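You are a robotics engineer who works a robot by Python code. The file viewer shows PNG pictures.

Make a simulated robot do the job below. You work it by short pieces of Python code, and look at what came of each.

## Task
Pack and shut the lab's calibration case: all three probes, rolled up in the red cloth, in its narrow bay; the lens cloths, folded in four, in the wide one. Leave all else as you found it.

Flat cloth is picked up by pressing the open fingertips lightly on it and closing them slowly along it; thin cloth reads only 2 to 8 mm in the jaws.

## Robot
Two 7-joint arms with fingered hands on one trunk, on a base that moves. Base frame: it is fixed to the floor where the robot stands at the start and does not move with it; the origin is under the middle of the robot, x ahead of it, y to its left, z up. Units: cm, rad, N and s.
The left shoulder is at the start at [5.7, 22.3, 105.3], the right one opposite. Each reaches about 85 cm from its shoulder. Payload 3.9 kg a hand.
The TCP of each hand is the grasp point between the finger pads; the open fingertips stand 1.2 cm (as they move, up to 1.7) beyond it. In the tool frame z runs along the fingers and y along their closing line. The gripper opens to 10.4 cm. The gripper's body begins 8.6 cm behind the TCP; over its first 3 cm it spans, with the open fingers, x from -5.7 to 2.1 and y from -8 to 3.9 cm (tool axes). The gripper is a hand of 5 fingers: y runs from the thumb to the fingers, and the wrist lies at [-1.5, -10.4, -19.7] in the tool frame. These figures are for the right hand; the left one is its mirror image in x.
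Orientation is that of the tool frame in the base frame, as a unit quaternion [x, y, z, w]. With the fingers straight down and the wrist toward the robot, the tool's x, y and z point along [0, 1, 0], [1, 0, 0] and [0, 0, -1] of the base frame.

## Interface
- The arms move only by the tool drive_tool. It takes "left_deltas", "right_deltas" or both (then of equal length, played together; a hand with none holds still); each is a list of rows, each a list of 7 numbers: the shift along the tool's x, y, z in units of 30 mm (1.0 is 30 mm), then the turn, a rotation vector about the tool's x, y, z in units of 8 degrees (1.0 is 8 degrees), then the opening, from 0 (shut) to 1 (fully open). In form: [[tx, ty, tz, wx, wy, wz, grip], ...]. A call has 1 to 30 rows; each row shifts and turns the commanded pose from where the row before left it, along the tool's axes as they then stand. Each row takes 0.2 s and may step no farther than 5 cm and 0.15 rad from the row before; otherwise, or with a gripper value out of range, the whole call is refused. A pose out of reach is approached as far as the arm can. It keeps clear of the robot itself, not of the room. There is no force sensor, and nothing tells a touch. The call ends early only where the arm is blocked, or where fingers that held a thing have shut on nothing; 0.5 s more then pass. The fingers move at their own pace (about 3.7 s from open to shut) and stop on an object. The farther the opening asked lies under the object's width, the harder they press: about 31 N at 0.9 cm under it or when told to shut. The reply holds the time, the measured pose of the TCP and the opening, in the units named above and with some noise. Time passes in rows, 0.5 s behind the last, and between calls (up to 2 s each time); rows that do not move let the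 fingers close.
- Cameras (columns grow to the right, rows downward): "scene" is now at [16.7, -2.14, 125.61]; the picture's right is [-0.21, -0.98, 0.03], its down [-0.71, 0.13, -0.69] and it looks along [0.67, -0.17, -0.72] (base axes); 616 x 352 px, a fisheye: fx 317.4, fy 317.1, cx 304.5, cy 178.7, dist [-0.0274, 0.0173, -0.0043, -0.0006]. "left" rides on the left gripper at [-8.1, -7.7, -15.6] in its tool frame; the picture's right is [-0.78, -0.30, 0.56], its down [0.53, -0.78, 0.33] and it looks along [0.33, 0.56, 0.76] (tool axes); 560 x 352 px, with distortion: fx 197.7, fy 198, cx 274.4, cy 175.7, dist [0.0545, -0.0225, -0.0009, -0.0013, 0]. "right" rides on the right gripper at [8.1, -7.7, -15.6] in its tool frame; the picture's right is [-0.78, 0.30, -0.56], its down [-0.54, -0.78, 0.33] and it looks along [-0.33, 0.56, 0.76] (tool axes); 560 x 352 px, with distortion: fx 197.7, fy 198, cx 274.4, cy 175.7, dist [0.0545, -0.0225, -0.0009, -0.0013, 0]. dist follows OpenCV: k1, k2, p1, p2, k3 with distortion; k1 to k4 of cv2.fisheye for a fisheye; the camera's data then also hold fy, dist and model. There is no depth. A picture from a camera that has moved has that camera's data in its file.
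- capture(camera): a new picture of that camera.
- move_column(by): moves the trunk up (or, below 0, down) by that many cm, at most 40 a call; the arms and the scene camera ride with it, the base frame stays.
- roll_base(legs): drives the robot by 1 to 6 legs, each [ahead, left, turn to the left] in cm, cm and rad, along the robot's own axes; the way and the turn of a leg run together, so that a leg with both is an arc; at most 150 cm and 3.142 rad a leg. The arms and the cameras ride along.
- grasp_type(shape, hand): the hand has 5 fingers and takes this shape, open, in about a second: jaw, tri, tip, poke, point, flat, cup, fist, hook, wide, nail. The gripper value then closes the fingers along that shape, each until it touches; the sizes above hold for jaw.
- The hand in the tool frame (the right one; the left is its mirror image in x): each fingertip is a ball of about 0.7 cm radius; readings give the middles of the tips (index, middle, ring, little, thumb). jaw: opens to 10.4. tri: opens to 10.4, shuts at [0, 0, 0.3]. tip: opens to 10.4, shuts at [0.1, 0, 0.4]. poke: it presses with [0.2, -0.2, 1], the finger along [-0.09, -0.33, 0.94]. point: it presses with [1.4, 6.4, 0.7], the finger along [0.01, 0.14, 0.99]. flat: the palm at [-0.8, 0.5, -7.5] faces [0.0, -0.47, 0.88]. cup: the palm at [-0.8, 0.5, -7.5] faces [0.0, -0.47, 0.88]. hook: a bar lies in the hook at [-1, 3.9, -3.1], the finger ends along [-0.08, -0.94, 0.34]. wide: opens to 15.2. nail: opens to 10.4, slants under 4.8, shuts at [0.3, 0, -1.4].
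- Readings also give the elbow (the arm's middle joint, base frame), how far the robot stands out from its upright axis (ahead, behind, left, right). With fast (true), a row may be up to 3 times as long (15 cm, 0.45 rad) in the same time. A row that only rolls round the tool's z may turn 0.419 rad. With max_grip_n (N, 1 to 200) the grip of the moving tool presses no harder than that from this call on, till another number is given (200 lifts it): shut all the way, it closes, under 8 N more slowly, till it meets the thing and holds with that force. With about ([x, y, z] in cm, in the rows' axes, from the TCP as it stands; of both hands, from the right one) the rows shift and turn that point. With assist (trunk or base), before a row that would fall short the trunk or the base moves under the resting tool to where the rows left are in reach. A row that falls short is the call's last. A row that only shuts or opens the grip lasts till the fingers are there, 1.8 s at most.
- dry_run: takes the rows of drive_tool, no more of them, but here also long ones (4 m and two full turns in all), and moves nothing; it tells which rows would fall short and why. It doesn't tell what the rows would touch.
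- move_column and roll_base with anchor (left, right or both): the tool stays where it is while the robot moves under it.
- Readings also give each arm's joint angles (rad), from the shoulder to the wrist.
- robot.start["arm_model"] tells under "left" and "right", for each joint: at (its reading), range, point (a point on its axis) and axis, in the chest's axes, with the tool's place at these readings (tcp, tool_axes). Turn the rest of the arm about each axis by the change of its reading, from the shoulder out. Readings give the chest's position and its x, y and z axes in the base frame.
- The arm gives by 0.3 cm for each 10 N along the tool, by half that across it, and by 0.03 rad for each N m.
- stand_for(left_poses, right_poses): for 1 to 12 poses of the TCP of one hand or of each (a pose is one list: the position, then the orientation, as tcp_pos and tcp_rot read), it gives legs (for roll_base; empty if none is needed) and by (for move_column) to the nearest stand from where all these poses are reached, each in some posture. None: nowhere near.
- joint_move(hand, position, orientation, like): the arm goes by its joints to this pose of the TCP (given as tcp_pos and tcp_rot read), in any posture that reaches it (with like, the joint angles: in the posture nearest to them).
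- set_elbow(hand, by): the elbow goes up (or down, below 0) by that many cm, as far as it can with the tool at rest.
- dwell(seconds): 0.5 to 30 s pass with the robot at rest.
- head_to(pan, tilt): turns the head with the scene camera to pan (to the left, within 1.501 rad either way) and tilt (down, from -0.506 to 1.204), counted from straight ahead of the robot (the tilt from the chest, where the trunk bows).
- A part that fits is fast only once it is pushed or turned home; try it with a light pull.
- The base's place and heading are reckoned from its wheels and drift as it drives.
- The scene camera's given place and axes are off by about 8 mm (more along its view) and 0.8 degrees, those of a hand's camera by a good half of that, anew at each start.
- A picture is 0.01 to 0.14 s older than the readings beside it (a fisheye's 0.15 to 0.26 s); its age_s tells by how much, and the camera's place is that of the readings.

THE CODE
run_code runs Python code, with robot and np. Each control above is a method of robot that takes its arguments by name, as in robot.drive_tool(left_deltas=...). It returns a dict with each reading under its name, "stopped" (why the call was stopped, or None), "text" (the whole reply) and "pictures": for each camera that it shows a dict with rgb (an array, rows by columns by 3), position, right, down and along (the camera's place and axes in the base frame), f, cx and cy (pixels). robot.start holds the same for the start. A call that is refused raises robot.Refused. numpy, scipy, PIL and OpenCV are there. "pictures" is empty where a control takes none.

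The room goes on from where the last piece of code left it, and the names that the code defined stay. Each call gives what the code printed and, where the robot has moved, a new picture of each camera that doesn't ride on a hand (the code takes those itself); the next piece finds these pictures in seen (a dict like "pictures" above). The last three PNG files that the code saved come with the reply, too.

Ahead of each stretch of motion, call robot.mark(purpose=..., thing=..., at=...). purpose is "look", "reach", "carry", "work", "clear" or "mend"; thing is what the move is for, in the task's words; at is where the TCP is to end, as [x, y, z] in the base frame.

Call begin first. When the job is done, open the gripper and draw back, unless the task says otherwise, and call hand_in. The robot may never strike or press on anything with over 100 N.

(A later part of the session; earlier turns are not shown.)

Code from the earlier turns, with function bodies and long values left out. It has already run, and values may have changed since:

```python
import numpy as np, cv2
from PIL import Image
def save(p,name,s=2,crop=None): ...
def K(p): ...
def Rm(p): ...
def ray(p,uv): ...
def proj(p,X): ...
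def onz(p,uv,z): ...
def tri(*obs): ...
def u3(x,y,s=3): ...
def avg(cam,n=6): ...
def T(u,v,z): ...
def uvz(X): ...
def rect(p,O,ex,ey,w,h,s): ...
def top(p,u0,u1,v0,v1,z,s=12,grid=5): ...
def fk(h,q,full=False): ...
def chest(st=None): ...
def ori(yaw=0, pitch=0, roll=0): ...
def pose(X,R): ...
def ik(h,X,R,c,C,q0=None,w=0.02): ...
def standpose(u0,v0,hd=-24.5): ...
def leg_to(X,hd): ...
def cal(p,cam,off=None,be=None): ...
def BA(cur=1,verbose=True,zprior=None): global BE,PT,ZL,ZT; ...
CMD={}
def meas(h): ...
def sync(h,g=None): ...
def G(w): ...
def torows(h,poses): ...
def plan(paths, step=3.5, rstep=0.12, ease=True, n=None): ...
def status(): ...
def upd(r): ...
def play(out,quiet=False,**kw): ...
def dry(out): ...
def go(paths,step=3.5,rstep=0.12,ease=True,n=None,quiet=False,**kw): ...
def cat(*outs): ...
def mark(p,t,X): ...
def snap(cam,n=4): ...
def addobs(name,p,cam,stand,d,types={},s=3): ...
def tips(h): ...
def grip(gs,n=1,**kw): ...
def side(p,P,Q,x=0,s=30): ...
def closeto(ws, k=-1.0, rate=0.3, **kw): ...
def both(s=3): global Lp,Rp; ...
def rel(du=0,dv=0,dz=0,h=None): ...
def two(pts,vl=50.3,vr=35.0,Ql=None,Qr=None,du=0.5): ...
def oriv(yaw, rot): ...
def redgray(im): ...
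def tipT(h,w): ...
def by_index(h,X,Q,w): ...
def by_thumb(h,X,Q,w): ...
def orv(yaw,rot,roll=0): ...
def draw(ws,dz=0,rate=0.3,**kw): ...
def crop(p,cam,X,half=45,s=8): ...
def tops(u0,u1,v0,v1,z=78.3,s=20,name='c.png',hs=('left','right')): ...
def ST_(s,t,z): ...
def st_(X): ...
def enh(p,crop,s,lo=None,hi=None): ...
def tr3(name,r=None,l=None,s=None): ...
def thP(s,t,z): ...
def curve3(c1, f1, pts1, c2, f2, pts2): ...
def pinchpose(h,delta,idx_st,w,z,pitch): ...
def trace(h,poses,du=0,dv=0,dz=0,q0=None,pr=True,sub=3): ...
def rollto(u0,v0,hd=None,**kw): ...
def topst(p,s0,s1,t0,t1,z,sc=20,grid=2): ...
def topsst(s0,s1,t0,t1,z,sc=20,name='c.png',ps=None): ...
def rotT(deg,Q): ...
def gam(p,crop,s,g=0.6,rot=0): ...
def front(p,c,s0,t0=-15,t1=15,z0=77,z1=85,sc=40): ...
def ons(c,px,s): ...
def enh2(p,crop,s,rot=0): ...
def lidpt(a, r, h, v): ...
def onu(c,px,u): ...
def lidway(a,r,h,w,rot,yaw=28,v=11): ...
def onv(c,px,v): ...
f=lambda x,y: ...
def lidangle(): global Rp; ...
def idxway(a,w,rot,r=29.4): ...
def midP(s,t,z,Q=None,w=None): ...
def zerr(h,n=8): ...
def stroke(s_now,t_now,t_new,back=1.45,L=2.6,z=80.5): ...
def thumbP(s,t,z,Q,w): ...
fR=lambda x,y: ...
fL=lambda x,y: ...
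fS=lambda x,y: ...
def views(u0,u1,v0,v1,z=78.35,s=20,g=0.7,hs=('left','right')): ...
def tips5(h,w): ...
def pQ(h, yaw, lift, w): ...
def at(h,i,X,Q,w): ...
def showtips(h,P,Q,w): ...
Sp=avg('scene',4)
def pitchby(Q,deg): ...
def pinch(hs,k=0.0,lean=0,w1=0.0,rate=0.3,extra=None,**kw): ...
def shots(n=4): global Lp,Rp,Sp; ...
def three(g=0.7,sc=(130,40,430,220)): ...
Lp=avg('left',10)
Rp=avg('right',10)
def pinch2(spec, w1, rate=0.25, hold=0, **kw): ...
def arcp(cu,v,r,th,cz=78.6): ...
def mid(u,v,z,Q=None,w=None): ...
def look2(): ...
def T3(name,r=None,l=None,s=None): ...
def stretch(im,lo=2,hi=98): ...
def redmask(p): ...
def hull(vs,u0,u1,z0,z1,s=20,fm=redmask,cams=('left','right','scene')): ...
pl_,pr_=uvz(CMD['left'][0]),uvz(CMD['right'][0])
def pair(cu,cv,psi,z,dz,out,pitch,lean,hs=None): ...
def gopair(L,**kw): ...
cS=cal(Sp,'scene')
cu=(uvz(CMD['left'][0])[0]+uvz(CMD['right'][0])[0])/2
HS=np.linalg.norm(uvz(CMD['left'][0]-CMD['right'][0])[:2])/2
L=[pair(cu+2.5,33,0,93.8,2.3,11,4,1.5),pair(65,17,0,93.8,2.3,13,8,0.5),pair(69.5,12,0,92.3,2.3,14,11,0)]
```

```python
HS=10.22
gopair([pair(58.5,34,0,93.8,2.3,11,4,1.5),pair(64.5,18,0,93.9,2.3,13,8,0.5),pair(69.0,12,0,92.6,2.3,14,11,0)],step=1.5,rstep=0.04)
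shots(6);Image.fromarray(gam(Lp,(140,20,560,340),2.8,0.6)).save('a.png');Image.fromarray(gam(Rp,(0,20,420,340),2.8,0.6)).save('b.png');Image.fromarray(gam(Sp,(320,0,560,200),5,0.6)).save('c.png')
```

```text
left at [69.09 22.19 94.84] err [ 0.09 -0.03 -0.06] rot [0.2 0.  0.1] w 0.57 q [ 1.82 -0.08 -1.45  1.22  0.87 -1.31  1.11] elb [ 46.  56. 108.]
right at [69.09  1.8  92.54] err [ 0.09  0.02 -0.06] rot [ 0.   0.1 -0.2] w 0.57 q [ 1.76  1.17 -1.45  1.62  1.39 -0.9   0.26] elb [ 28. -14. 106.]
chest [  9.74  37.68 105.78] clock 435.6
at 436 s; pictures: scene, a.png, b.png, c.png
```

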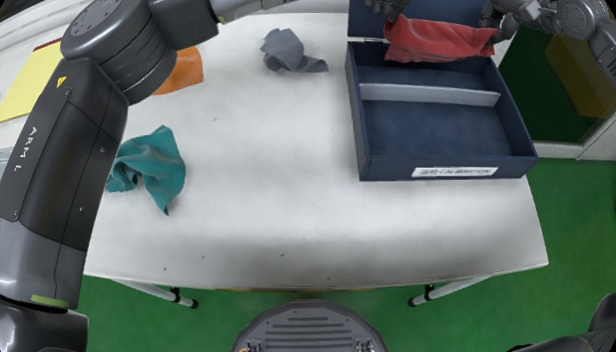

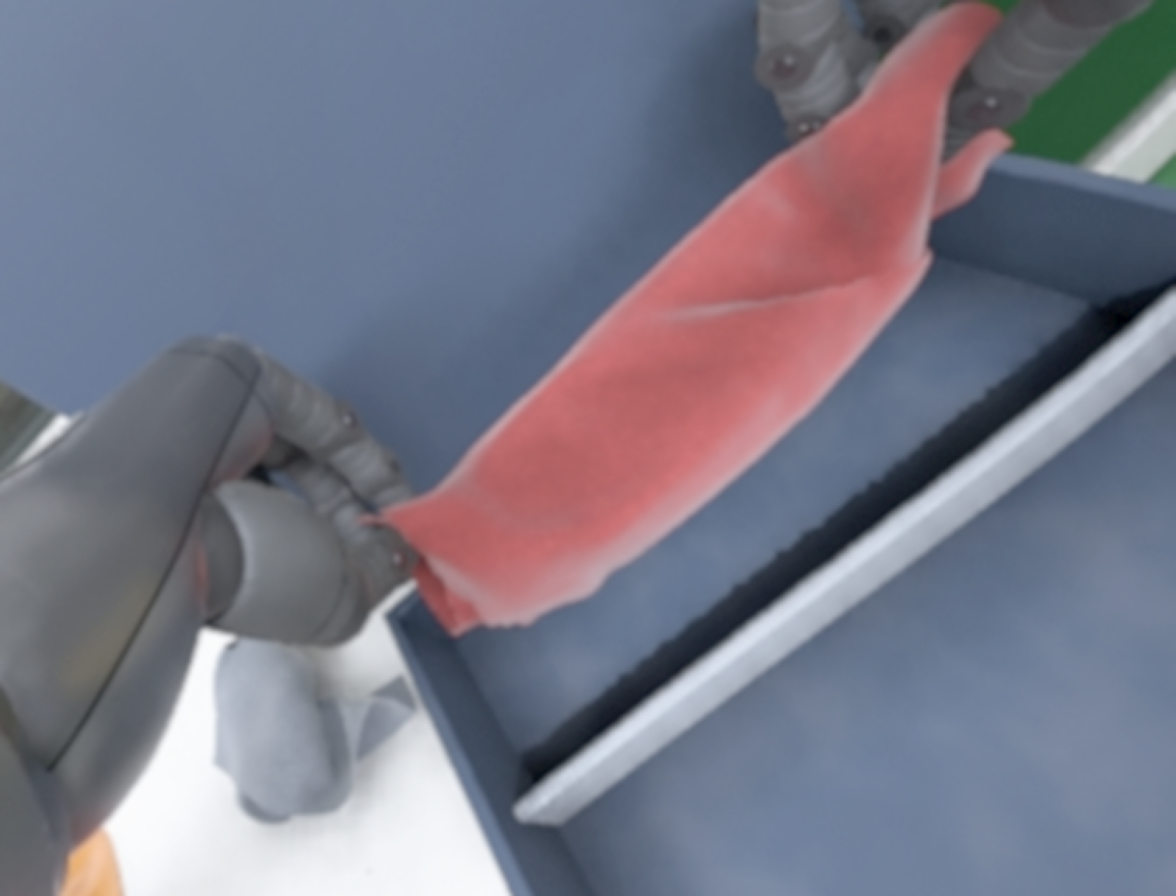

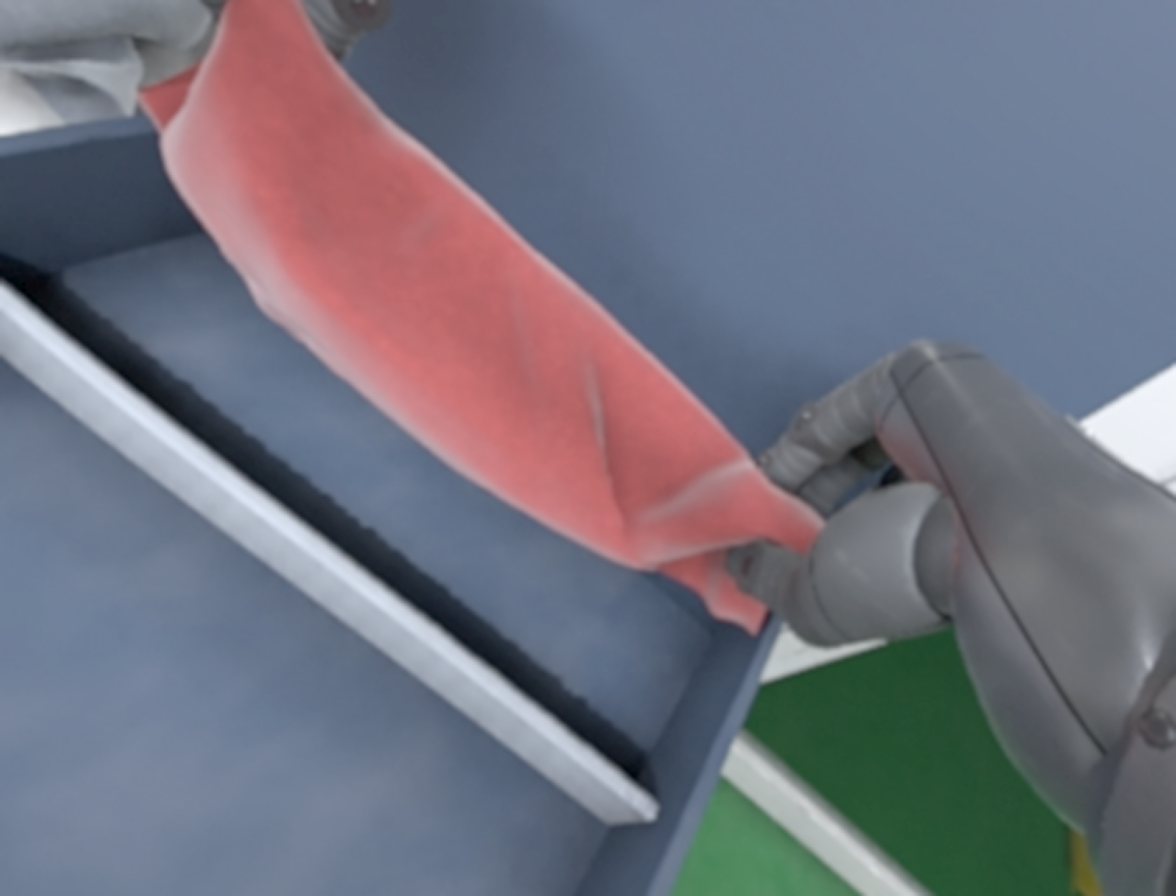

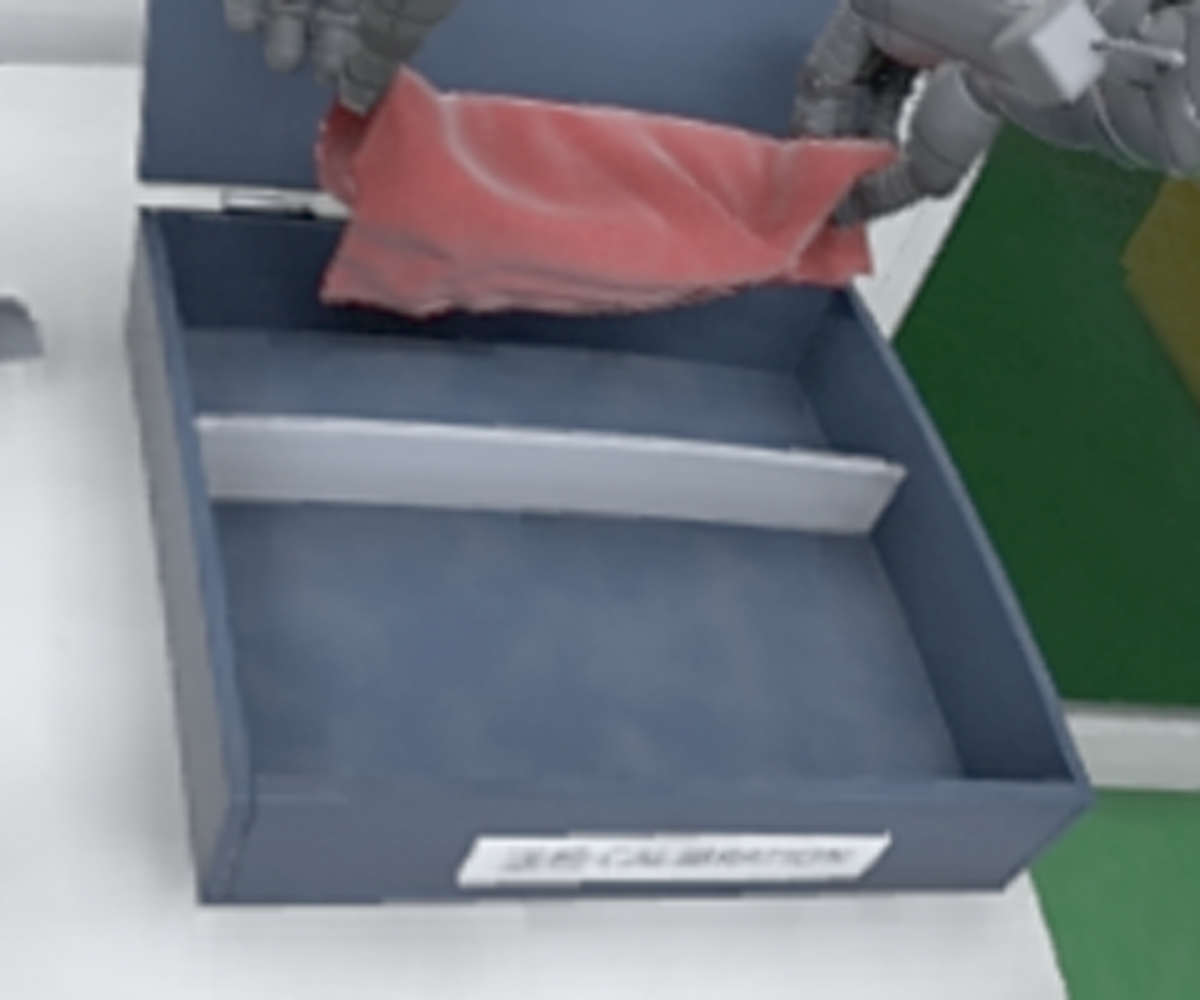

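```python
T3('divider top L',None,(324.6,310),(359.4,84.4))
T3('divider top R',(234.6,310),None,(500.6,93.6))
T3('back-left top inner',None,(281.8,240.4),(351.4,42.4))
T3('back-right floor',(252.9,245),None,(479.4,74.6))
T3('tail wave',(94.6,130),(354.3,231.4),(405,63.4))
T3('tail corner L',None,(140+530/2.8,20+624/2.8),(320+322/5,297/5))
T3('crease near',(630/2.8,20+550/2.8),(140+905/2.8,20+272/2.8),(320+785/5,262/5))
for nm,c,px_,z in(('div L',cal(Lp,'left'),(324.6,310),83.0),('div R',cal(Rp,'right'),(234.6,310),83.0),('back L',cal(Lp,'left'),(281.8,240.4),84.9),('back R floor',cal(Rp,'right'),(252.9,245),78.9)):
    print(nm,uvz(onz(c,px_,z)).round(2))
Image.fromarray(hull([20,17,14,10,6],60,76,78,97)).save('a.png')
```

```text
divider top L [63.19 27.3  83.38] [1.7, 1.0]
divider top R [63.35 -3.82 82.83] [0.9, 0.4]
back-left top inner [72.82 27.59 85.45] [0.9, 0.6]
back-right floor [72.63 -3.45 79.48] [2.1, 1.3]
tail wave [66.57 18.61 86.45] [5.7, 0.4, 2.8]
tail corner L [67.86 21.94 85.48] [0.1, 0.1]
crease near [66.34  4.72 90.55] [2.0, 4.4, 1.7]
div L [63.43 27.62 83.  ]
div R [63.35 -3.67 83.  ]
back L [73.07 27.74 84.9 ]
back R floor [73.23 -3.48 78.9 ]
at 436 s; pictures: a.png
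```

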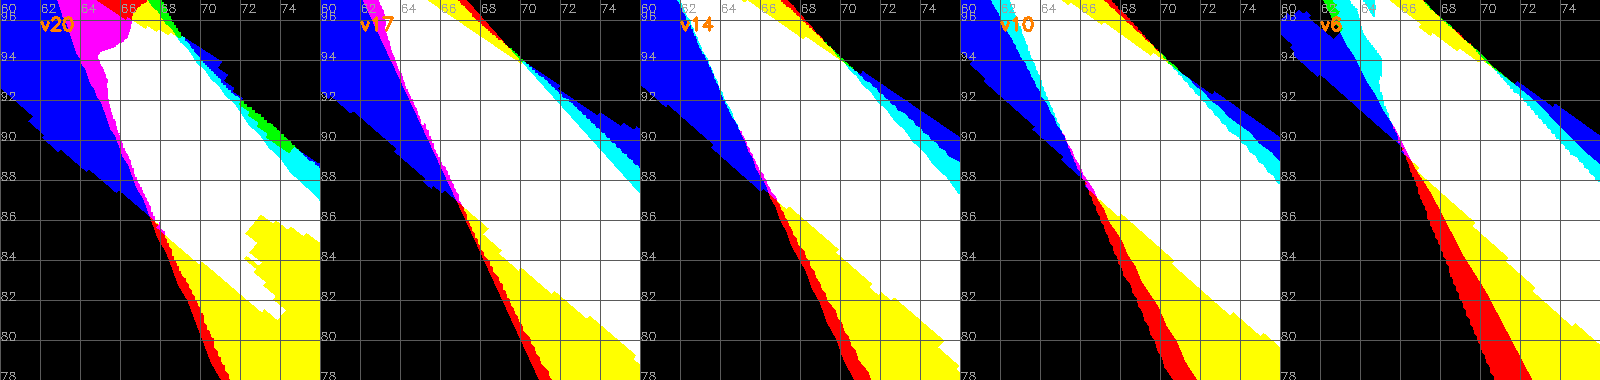

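```python
c_now,C_now=chest()
L=[pair(70.0,12,0,89.0,2.3,12,24,-2),pair(70.2,12,0,86.2,2.3,12,25,-2),pair(68.9,12,0,84.3,2.2,12,24,-2)]
for h in('left','right'): print(trace(h,[tuple(CMD[h][:2])]+[p[h][:2] for p in L+[pair(67.7,12,0,82.6,2,12,22,-2),pair(68,12,0,81.3,0.3,12,18,-2)]]))
gopair(L,step=0.9,rstep=0.05)
print(uvz(tips('left')).round(1),uvz(tips('right')).round(1))
def lookc():
    shots(6);Image.fromarray(gam(Lp,(140,20,560,340),2.8,0.55)).save('a.png');Image.fromarray(gam(Rp,(0,20,420,340),2.8,0.55)).save('b.png');Image.fromarray(gam(Sp,(320,0,560,140),5,0.55)).save('c.png')
lookc()
```

```text
left [69. 22. 95.] [ 1.82 -0.08 -1.45  1.22  0.87 -1.3   1.11] err 0.00
   left [70. 22. 91.] [ 1.74 -0.05 -1.58  1.36  0.53 -1.27  1.37] err 0.00
   left [70. 22. 88.] [ 1.69 -0.05 -1.62  1.35  0.46 -1.25  1.42] err 0.00
   left [69. 22. 86.] [ 1.66 -0.05 -1.64  1.39  0.45 -1.27  1.45] err 0.00
   left [68. 22. 85.] [ 1.64 -0.05 -1.65  1.41  0.45 -1.28  1.46] err 0.00
   left [68. 22. 82.] [ 1.6  -0.07 -1.66  1.33  0.5  -1.24  1.43] err 0.00
(np.float64(0.0), np.float64(0.33))
   right [69.  2. 93.] [ 1.76  1.17 -1.45  1.62  1.4  -0.89  0.25] err 0.00
   right [70.  2. 89.] [ 1.58  1.25 -1.45  1.75  1.   -0.57  0.56] err 0.00
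   right [70.  2. 86.] [ 1.51  1.24 -1.46  1.73  0.88 -0.5   0.65] err 0.00
   right [69.  2. 84.] [ 1.47  1.27 -1.46  1.77  0.83 -0.48  0.7 ] err 0.00
   right [68.  2. 83.] [ 1.45  1.28 -1.47  1.79  0.81 -0.49  0.72] err 0.00
   right [68.  2. 81.] [ 1.48  1.24 -1.5   1.74  0.92 -0.54  0.62] err 0.00
(np.float64(0.0), np.float64(0.72))
left at [68.99 22.2  86.52] err [ 0.09 -0.02  0.02] rot [0.1 0.2 0. ] w 0.57 q [ 1.65 -0.05 -1.62  1.39  0.43 -1.28  1.44] elb [ 46.  57. 102.]
right at [68.95  1.81 84.31] err [0.05 0.03 0.01] rot [-0.1 -0.2  0.1] w 0.57 q [ 1.47  1.27 -1.48  1.77  0.81 -0.48  0.72] elb [ 24. -15. 103.]
chest [  9.63  37.69 105.98] clock 438.7
[[70.  21.4 86.6]
 [70.1 23.1 86.6]
 [70.  24.7 86.8]
 [70.  26.3 88.2]
 [68.8 22.2 86.4]] [[70.   2.6 84.4]
 [70.3  1.  84.4]
 [69.9 -0.7 84.6]
 [69.9 -2.3 85.9]
 [68.4  1.7 83.9]]
at 439 s; pictures: scene, a.png, b.png, c.png
```

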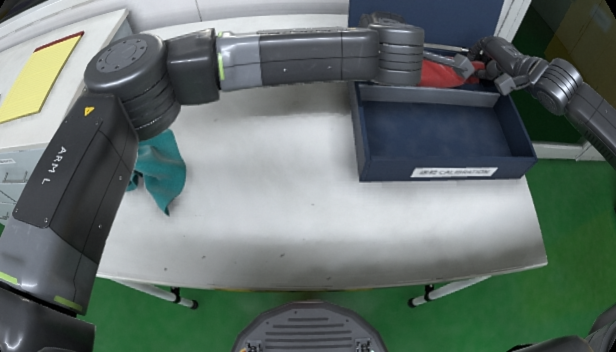

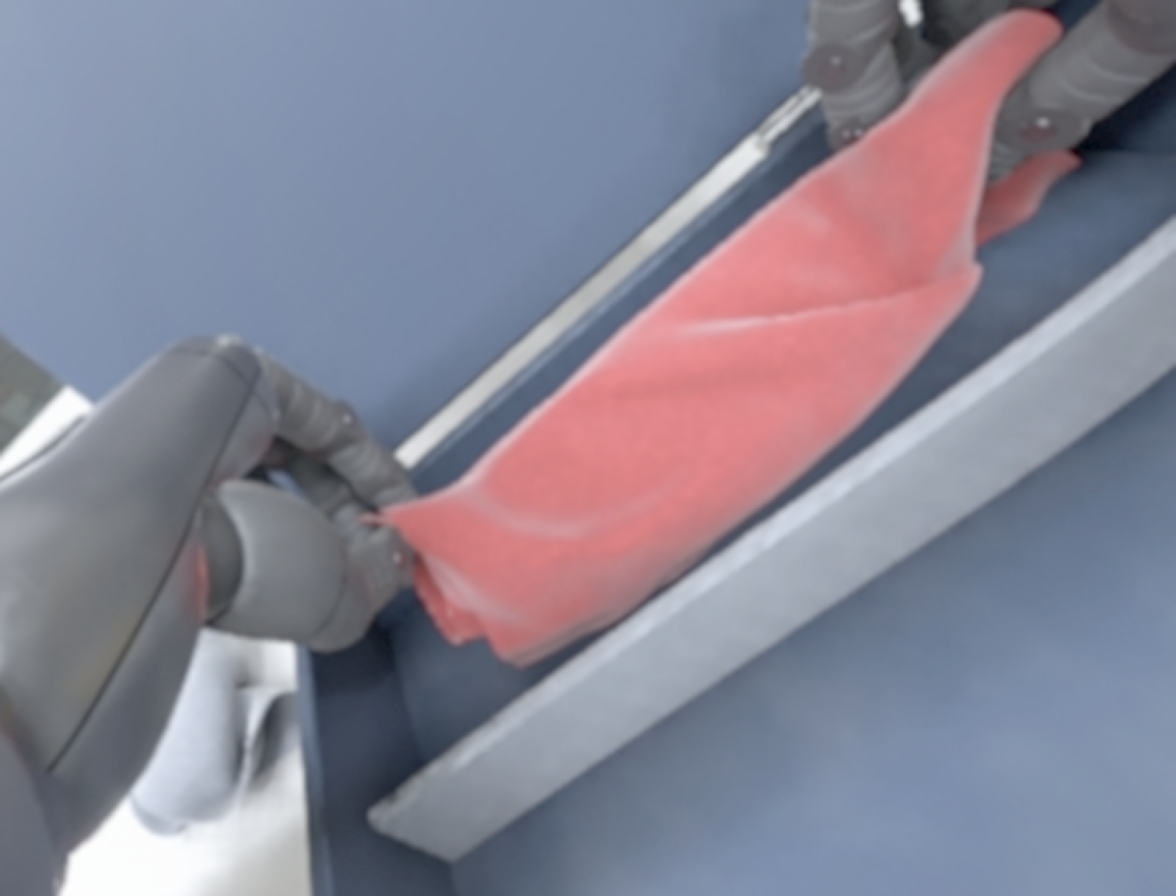

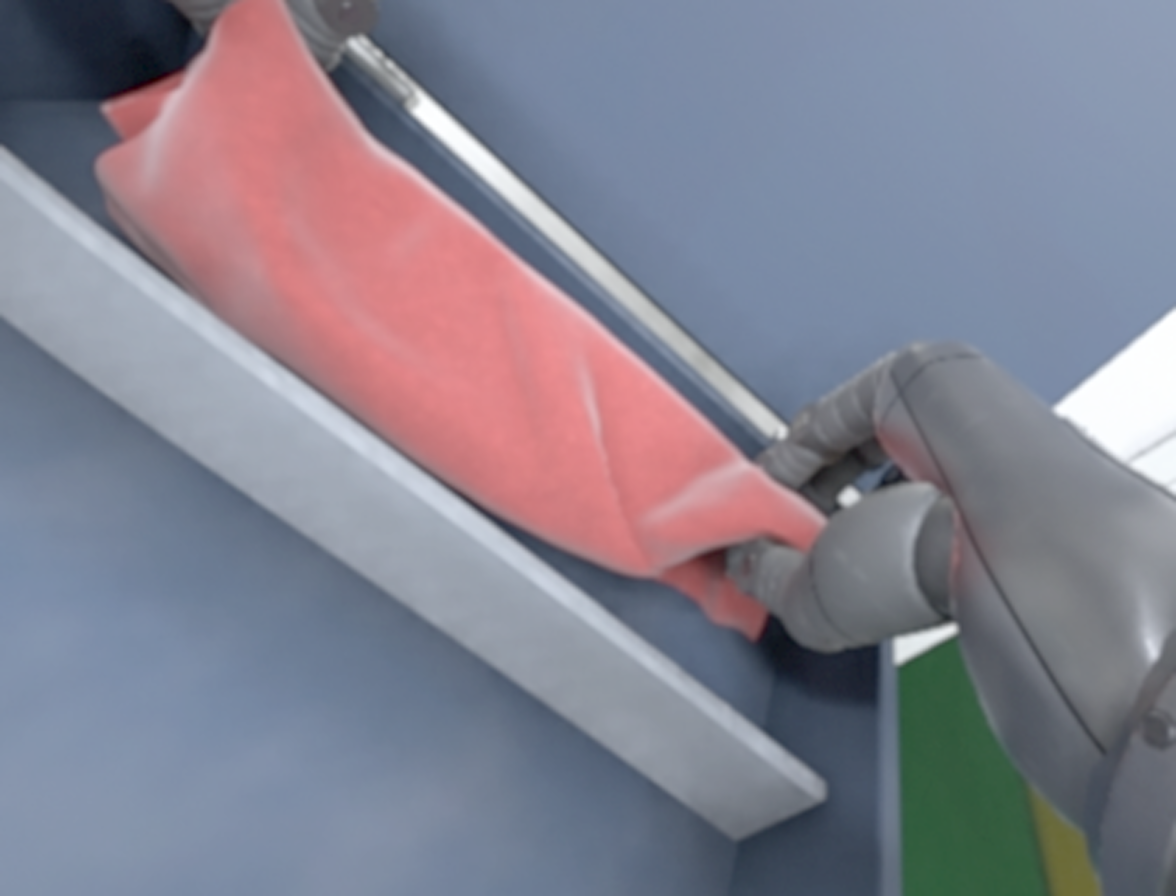

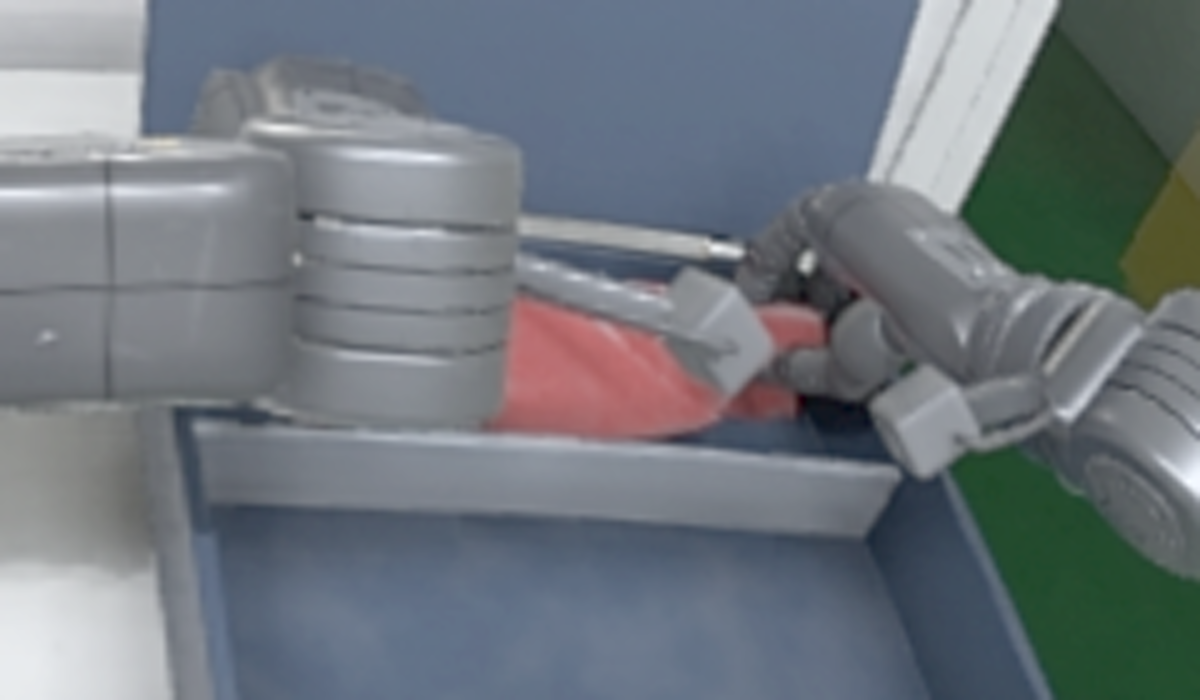

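```python
T3('bulge',(34.6,79),(325,257))
T3('inner fold end',(36.4,58.2),(303.2,249.3))
T3('crease near',(650/2.8,20+560/2.8),(140+968/2.8,20+275/2.8))
T3('tail corner R',(757/2.8,20+640/2.8),(140+1080/2.8,20+162/2.8),(320+797/5,415/5))
Image.fromarray(gam(Lp,(270,190,400,280),8,0.6)).save('a.png');Image.fromarray(gam(Rp,(10,30,130,150),8,0.6)).save('b.png')
```

```text
bulge [65.49 21.39 82.06] [6.3, 4.2]
inner fold end [66.97 22.9  82.53] [2.0, 1.3]
crease near [66.92  4.2  81.8 ] [3.0, 3.5]
tail corner R [68.56 -1.53 80.53] [1.8, 3.3, 0.6]
at 439 s; pictures: a.png, b.png
```

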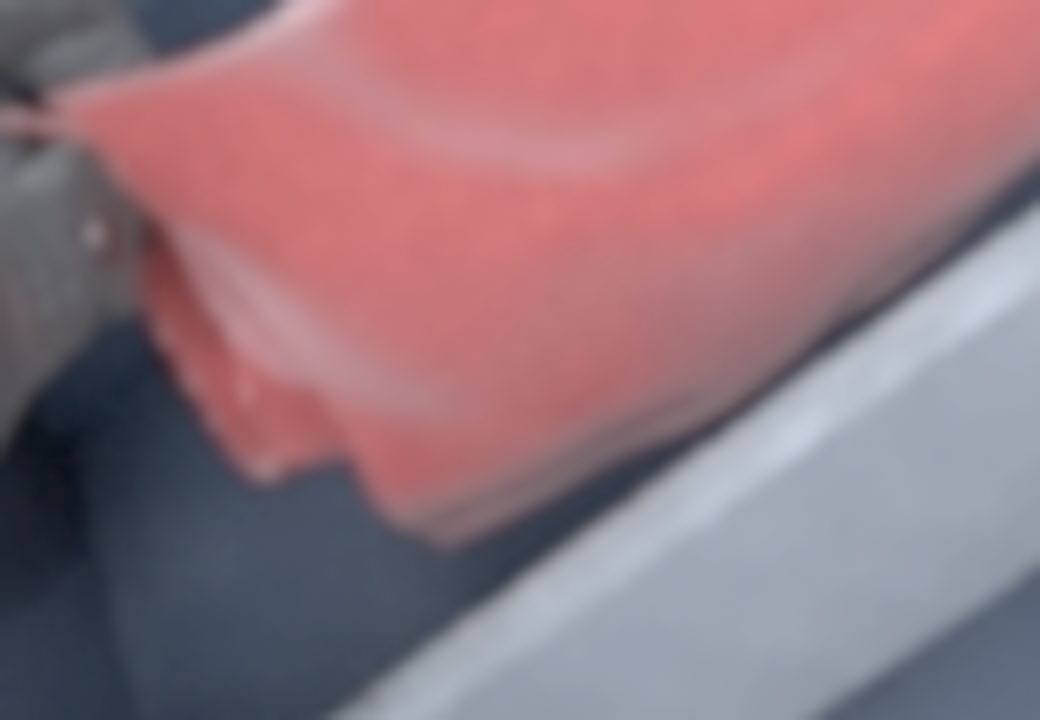

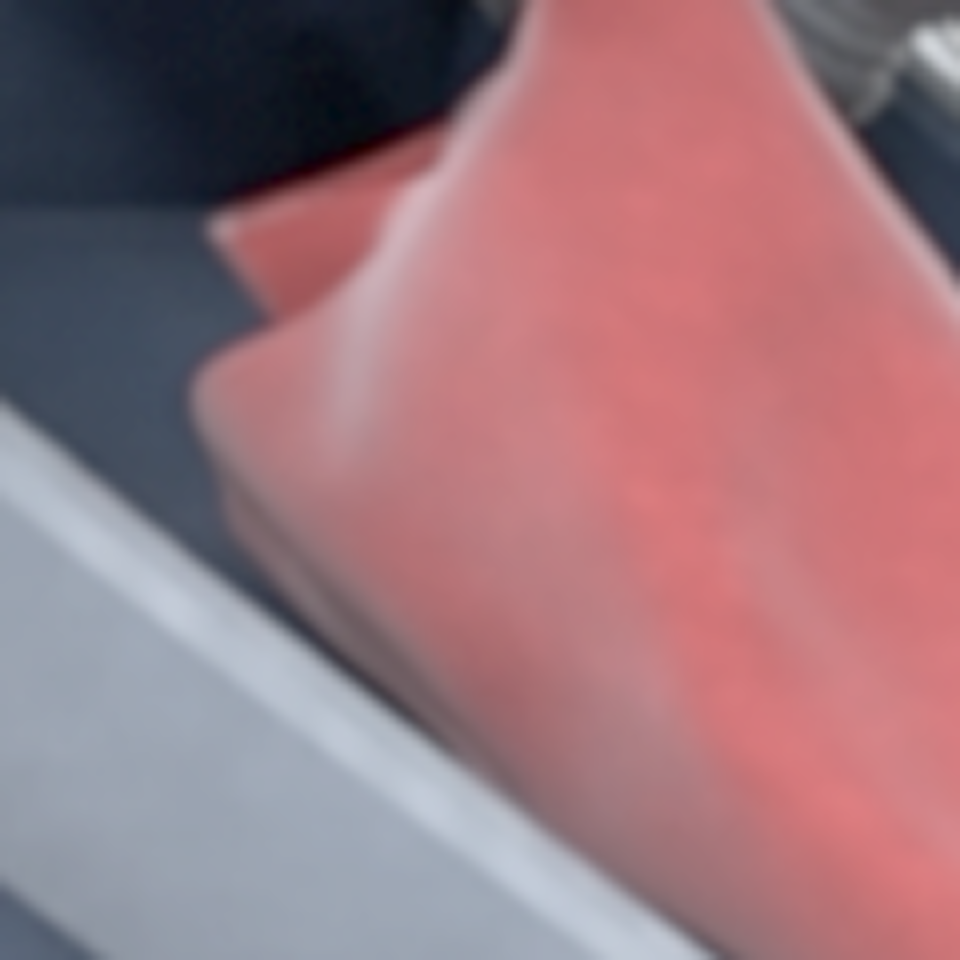

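```python
gopair([pair(67.7,12,0,83.2,2.0,13,17,-2),pair(67.2,12,0,82.0,1.3,14,10,-2,10.15),pair(67.5,12,0,81.1,0.5,14,8,-2,10.05)],step=0.6,rstep=0.04)
print(uvz(tips('left')).round(1),uvz(tips('right')).round(1))
lookc()
```

```text
left at [67.62 22.08 81.56] err [ 0.12  0.03 -0.04] rot [-0.  -0.2 -0.1] w 0.57 q [ 1.6  -0.09 -1.56  1.24  0.69 -1.24  1.21] elb [ 46.  55. 101.]
right at [67.58  2.04 81.09] err [ 0.08  0.09 -0.01] rot [-0.  -0.3 -0. ] w 0.57 q [ 1.62  1.18 -1.6   1.67  1.19 -0.69  0.4 ] elb [ 27. -14. 104.]
chest [  9.71  37.68 105.79] clock 441.7
[[68.6 21.2 81.3]
 [68.8 23.  81.4]
 [68.8 24.6 81.7]
 [69.2 26.  83.1]
 [67.4 22.1 81.5]] [[68.6  2.9 80.9]
 [68.9  1.3 80.9]
 [68.7 -0.5 81.3]
 [69.1 -2.  82.5]
 [66.9  1.9 80.8]]
at 442 s; pictures: scene, a.png, b.png, c.png
```

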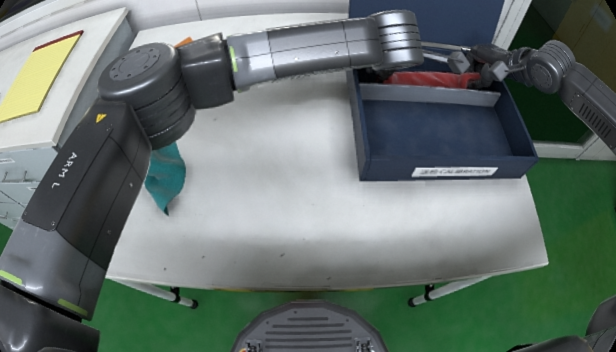

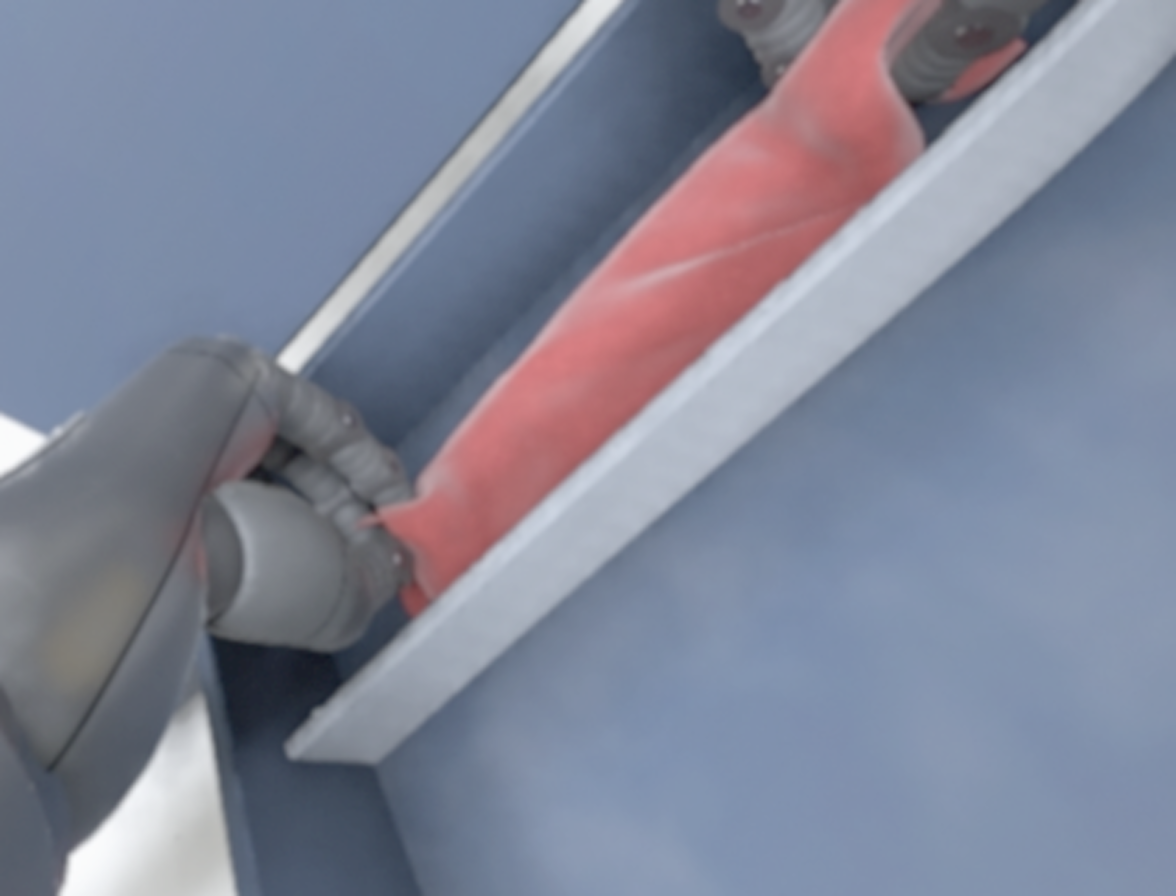

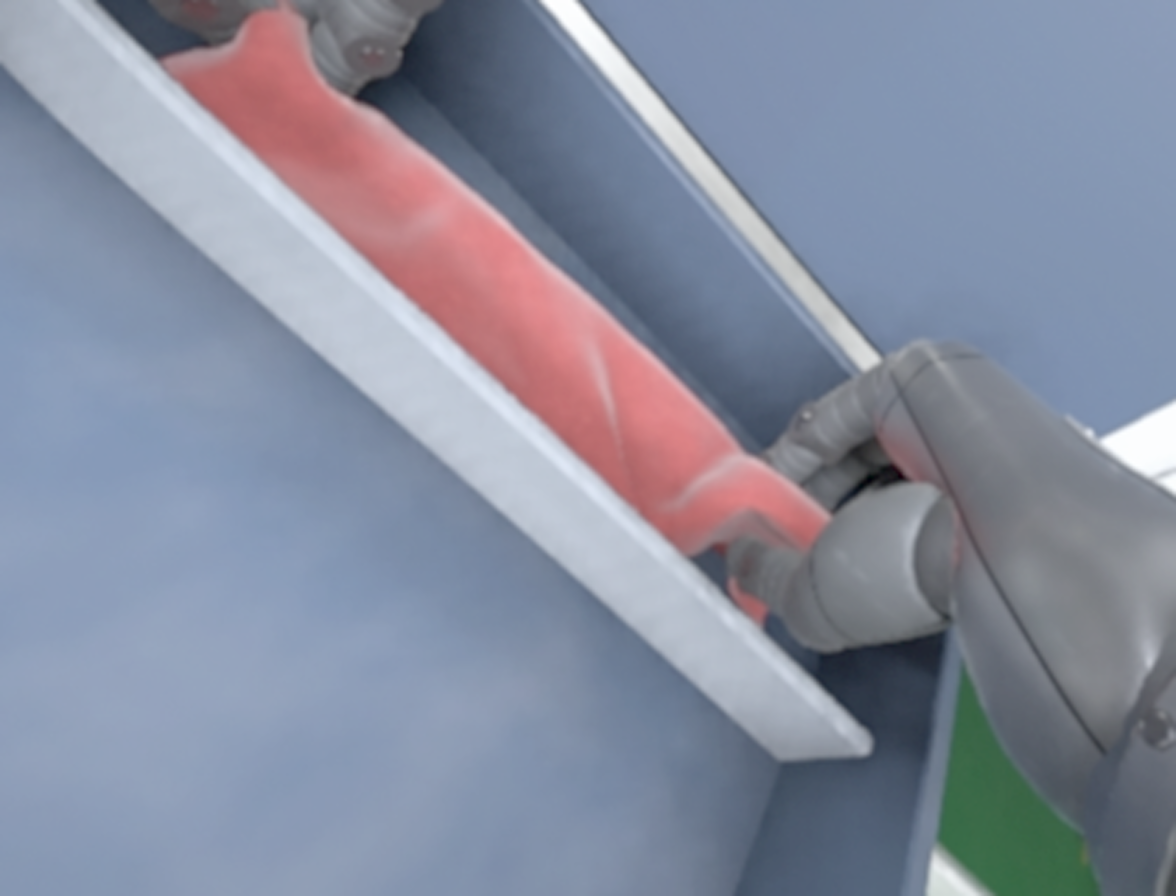

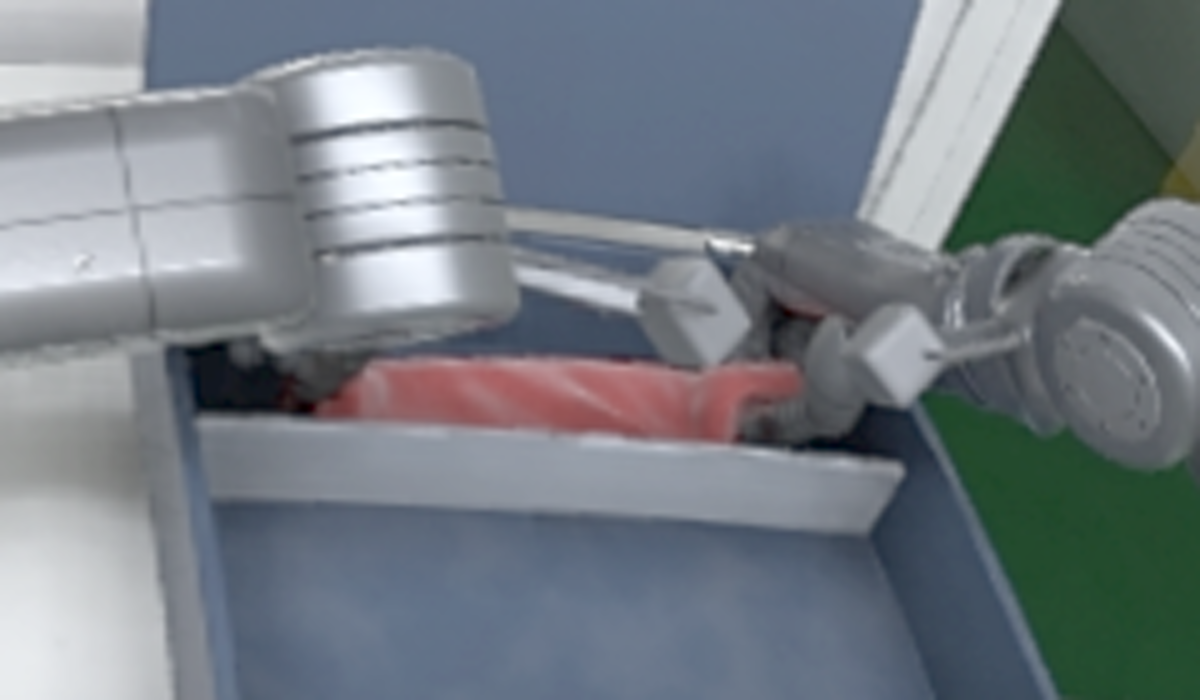

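```python
def withg(p,w): return {h:(p[h][0],p[h][1],G(w)) for h in p}
mark('clear','red roll in the narrow bay',T(66,1.8,90))
gopair([withg(pair(67.6,12,0,80.9,0.2,14,9,-2,10.05),1.3),withg(pair(67.6,12,0,81.2,0.1,14,10,-2,10.15),2.0)],n=5,ease=False,quiet=True,max_grip_n=15)
gopair([withg(pair(67.7,12,0,84.5,0,14,10,-1,10.3),2.6),withg(pair(67.7,12,0,89,0,16,2,0,11.5),3.2)],step=1.5)
lookc()
```

```text
left at [67.81 23.46 88.98] err [ 0.11 -0.04 -0.02] rot [ 0.2  0.1 -0.1] w 3.07 q [ 1.75 -0.06 -1.48  1.19  0.97 -1.29  1.03] elb [ 46.  56. 106.]
right at [67.75  0.6  88.94] err [ 0.05  0.1  -0.06] rot [0.3 0.2 0.1] w 3.25 q [ 1.76  1.14 -1.51  1.53  1.5  -0.98  0.13] elb [ 29. -13. 106.]
chest [  9.7  37.7 105.9] clock 445.1
at 445 s; pictures: scene, a.png, b.png, c.png
```

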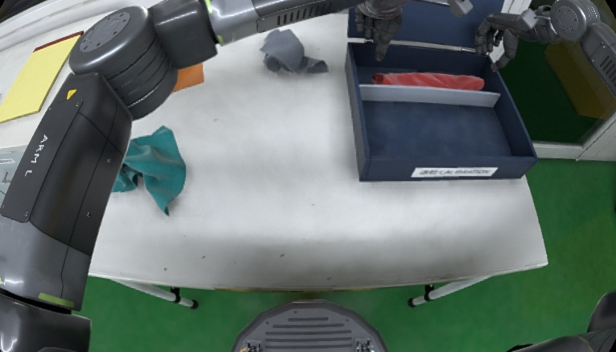

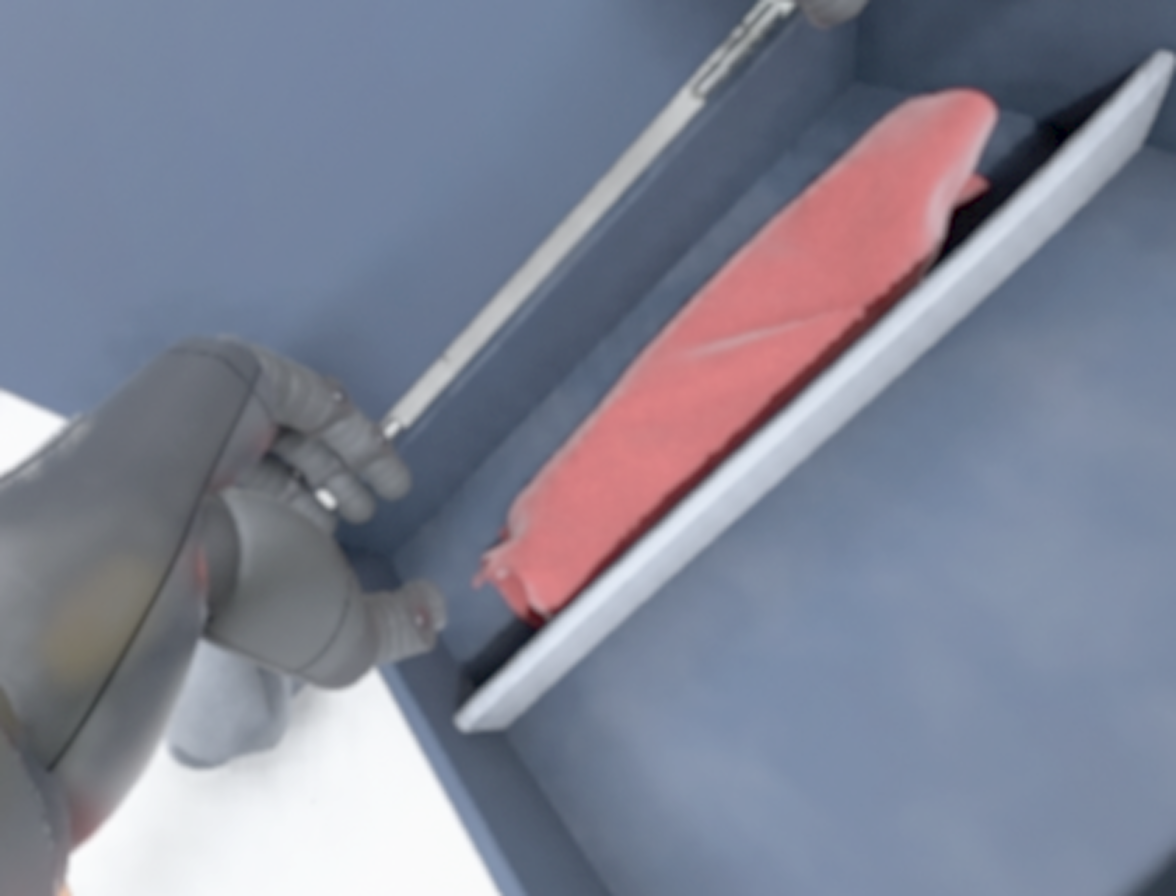

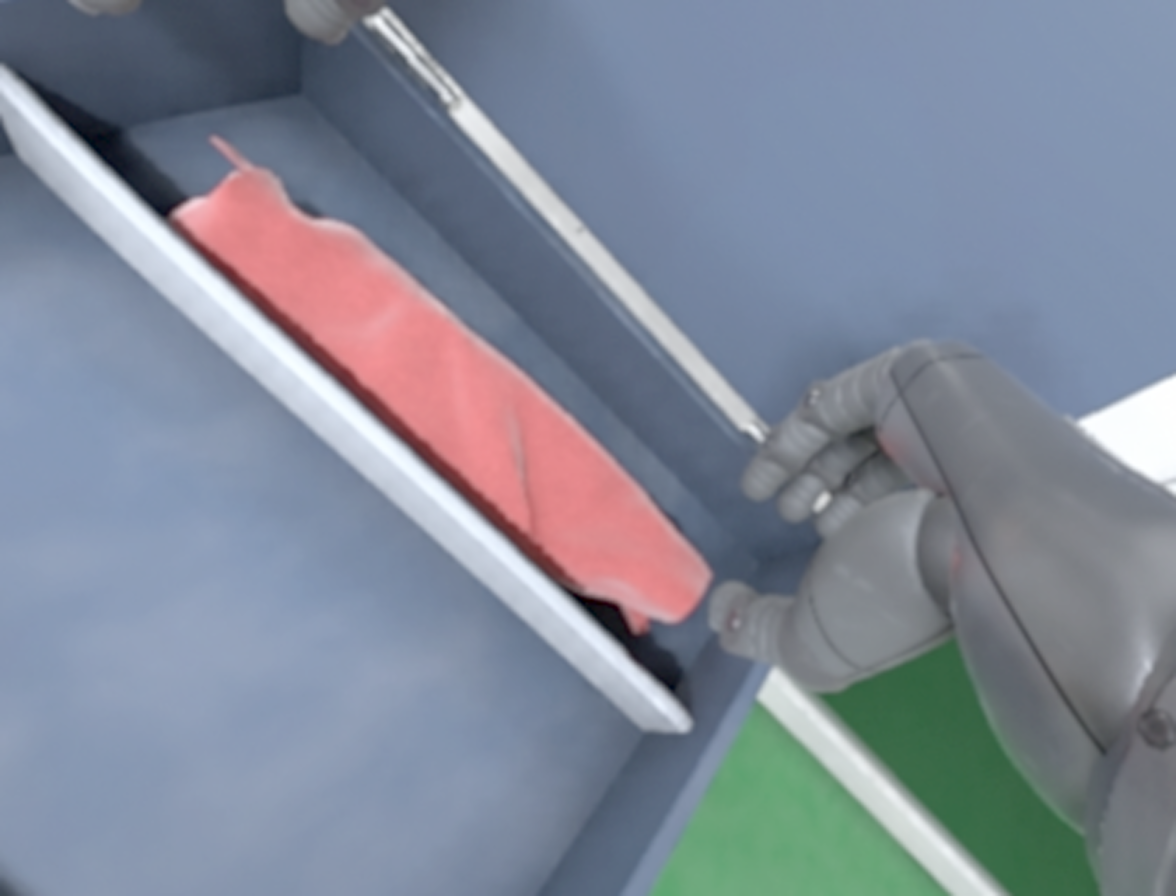

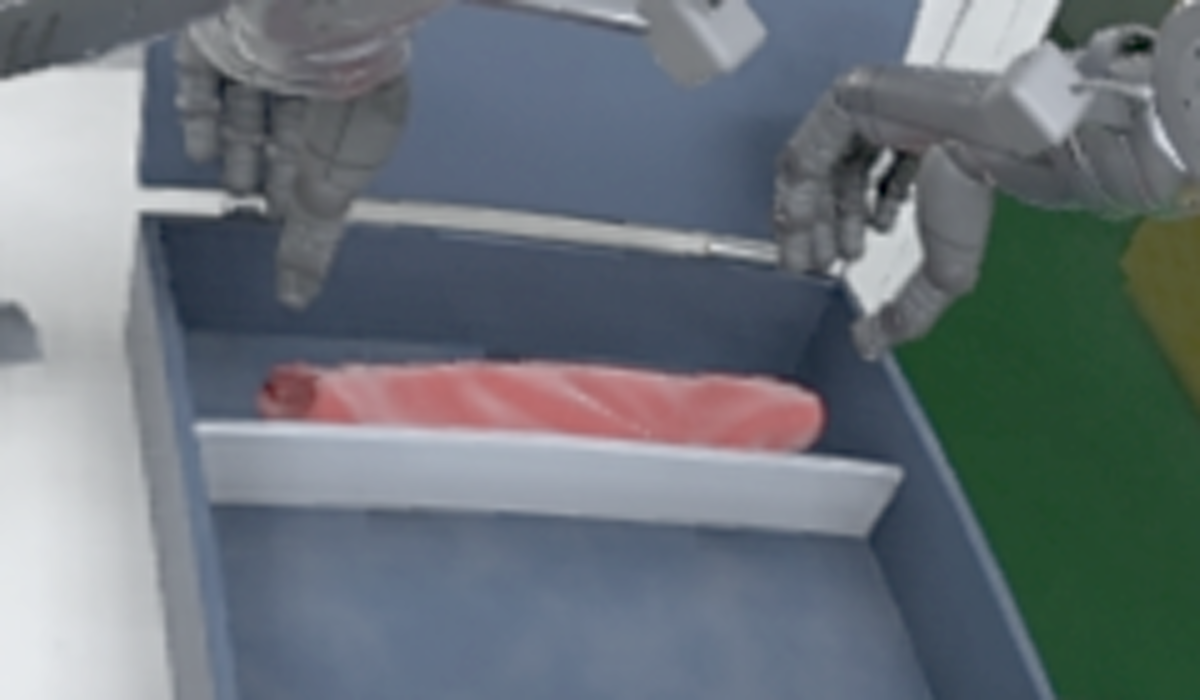

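```python
Image.fromarray(np.vstack([top(cal(p,c),60,76,-6,30,80.3,26,2) for p,c in((Lp,'left'),(Rp,'right'))])).save('a.png')
Sp=avg('scene',10);save(Sp,'b.png',2)
```

```text
at 445 s; pictures: a.png, b.png
```

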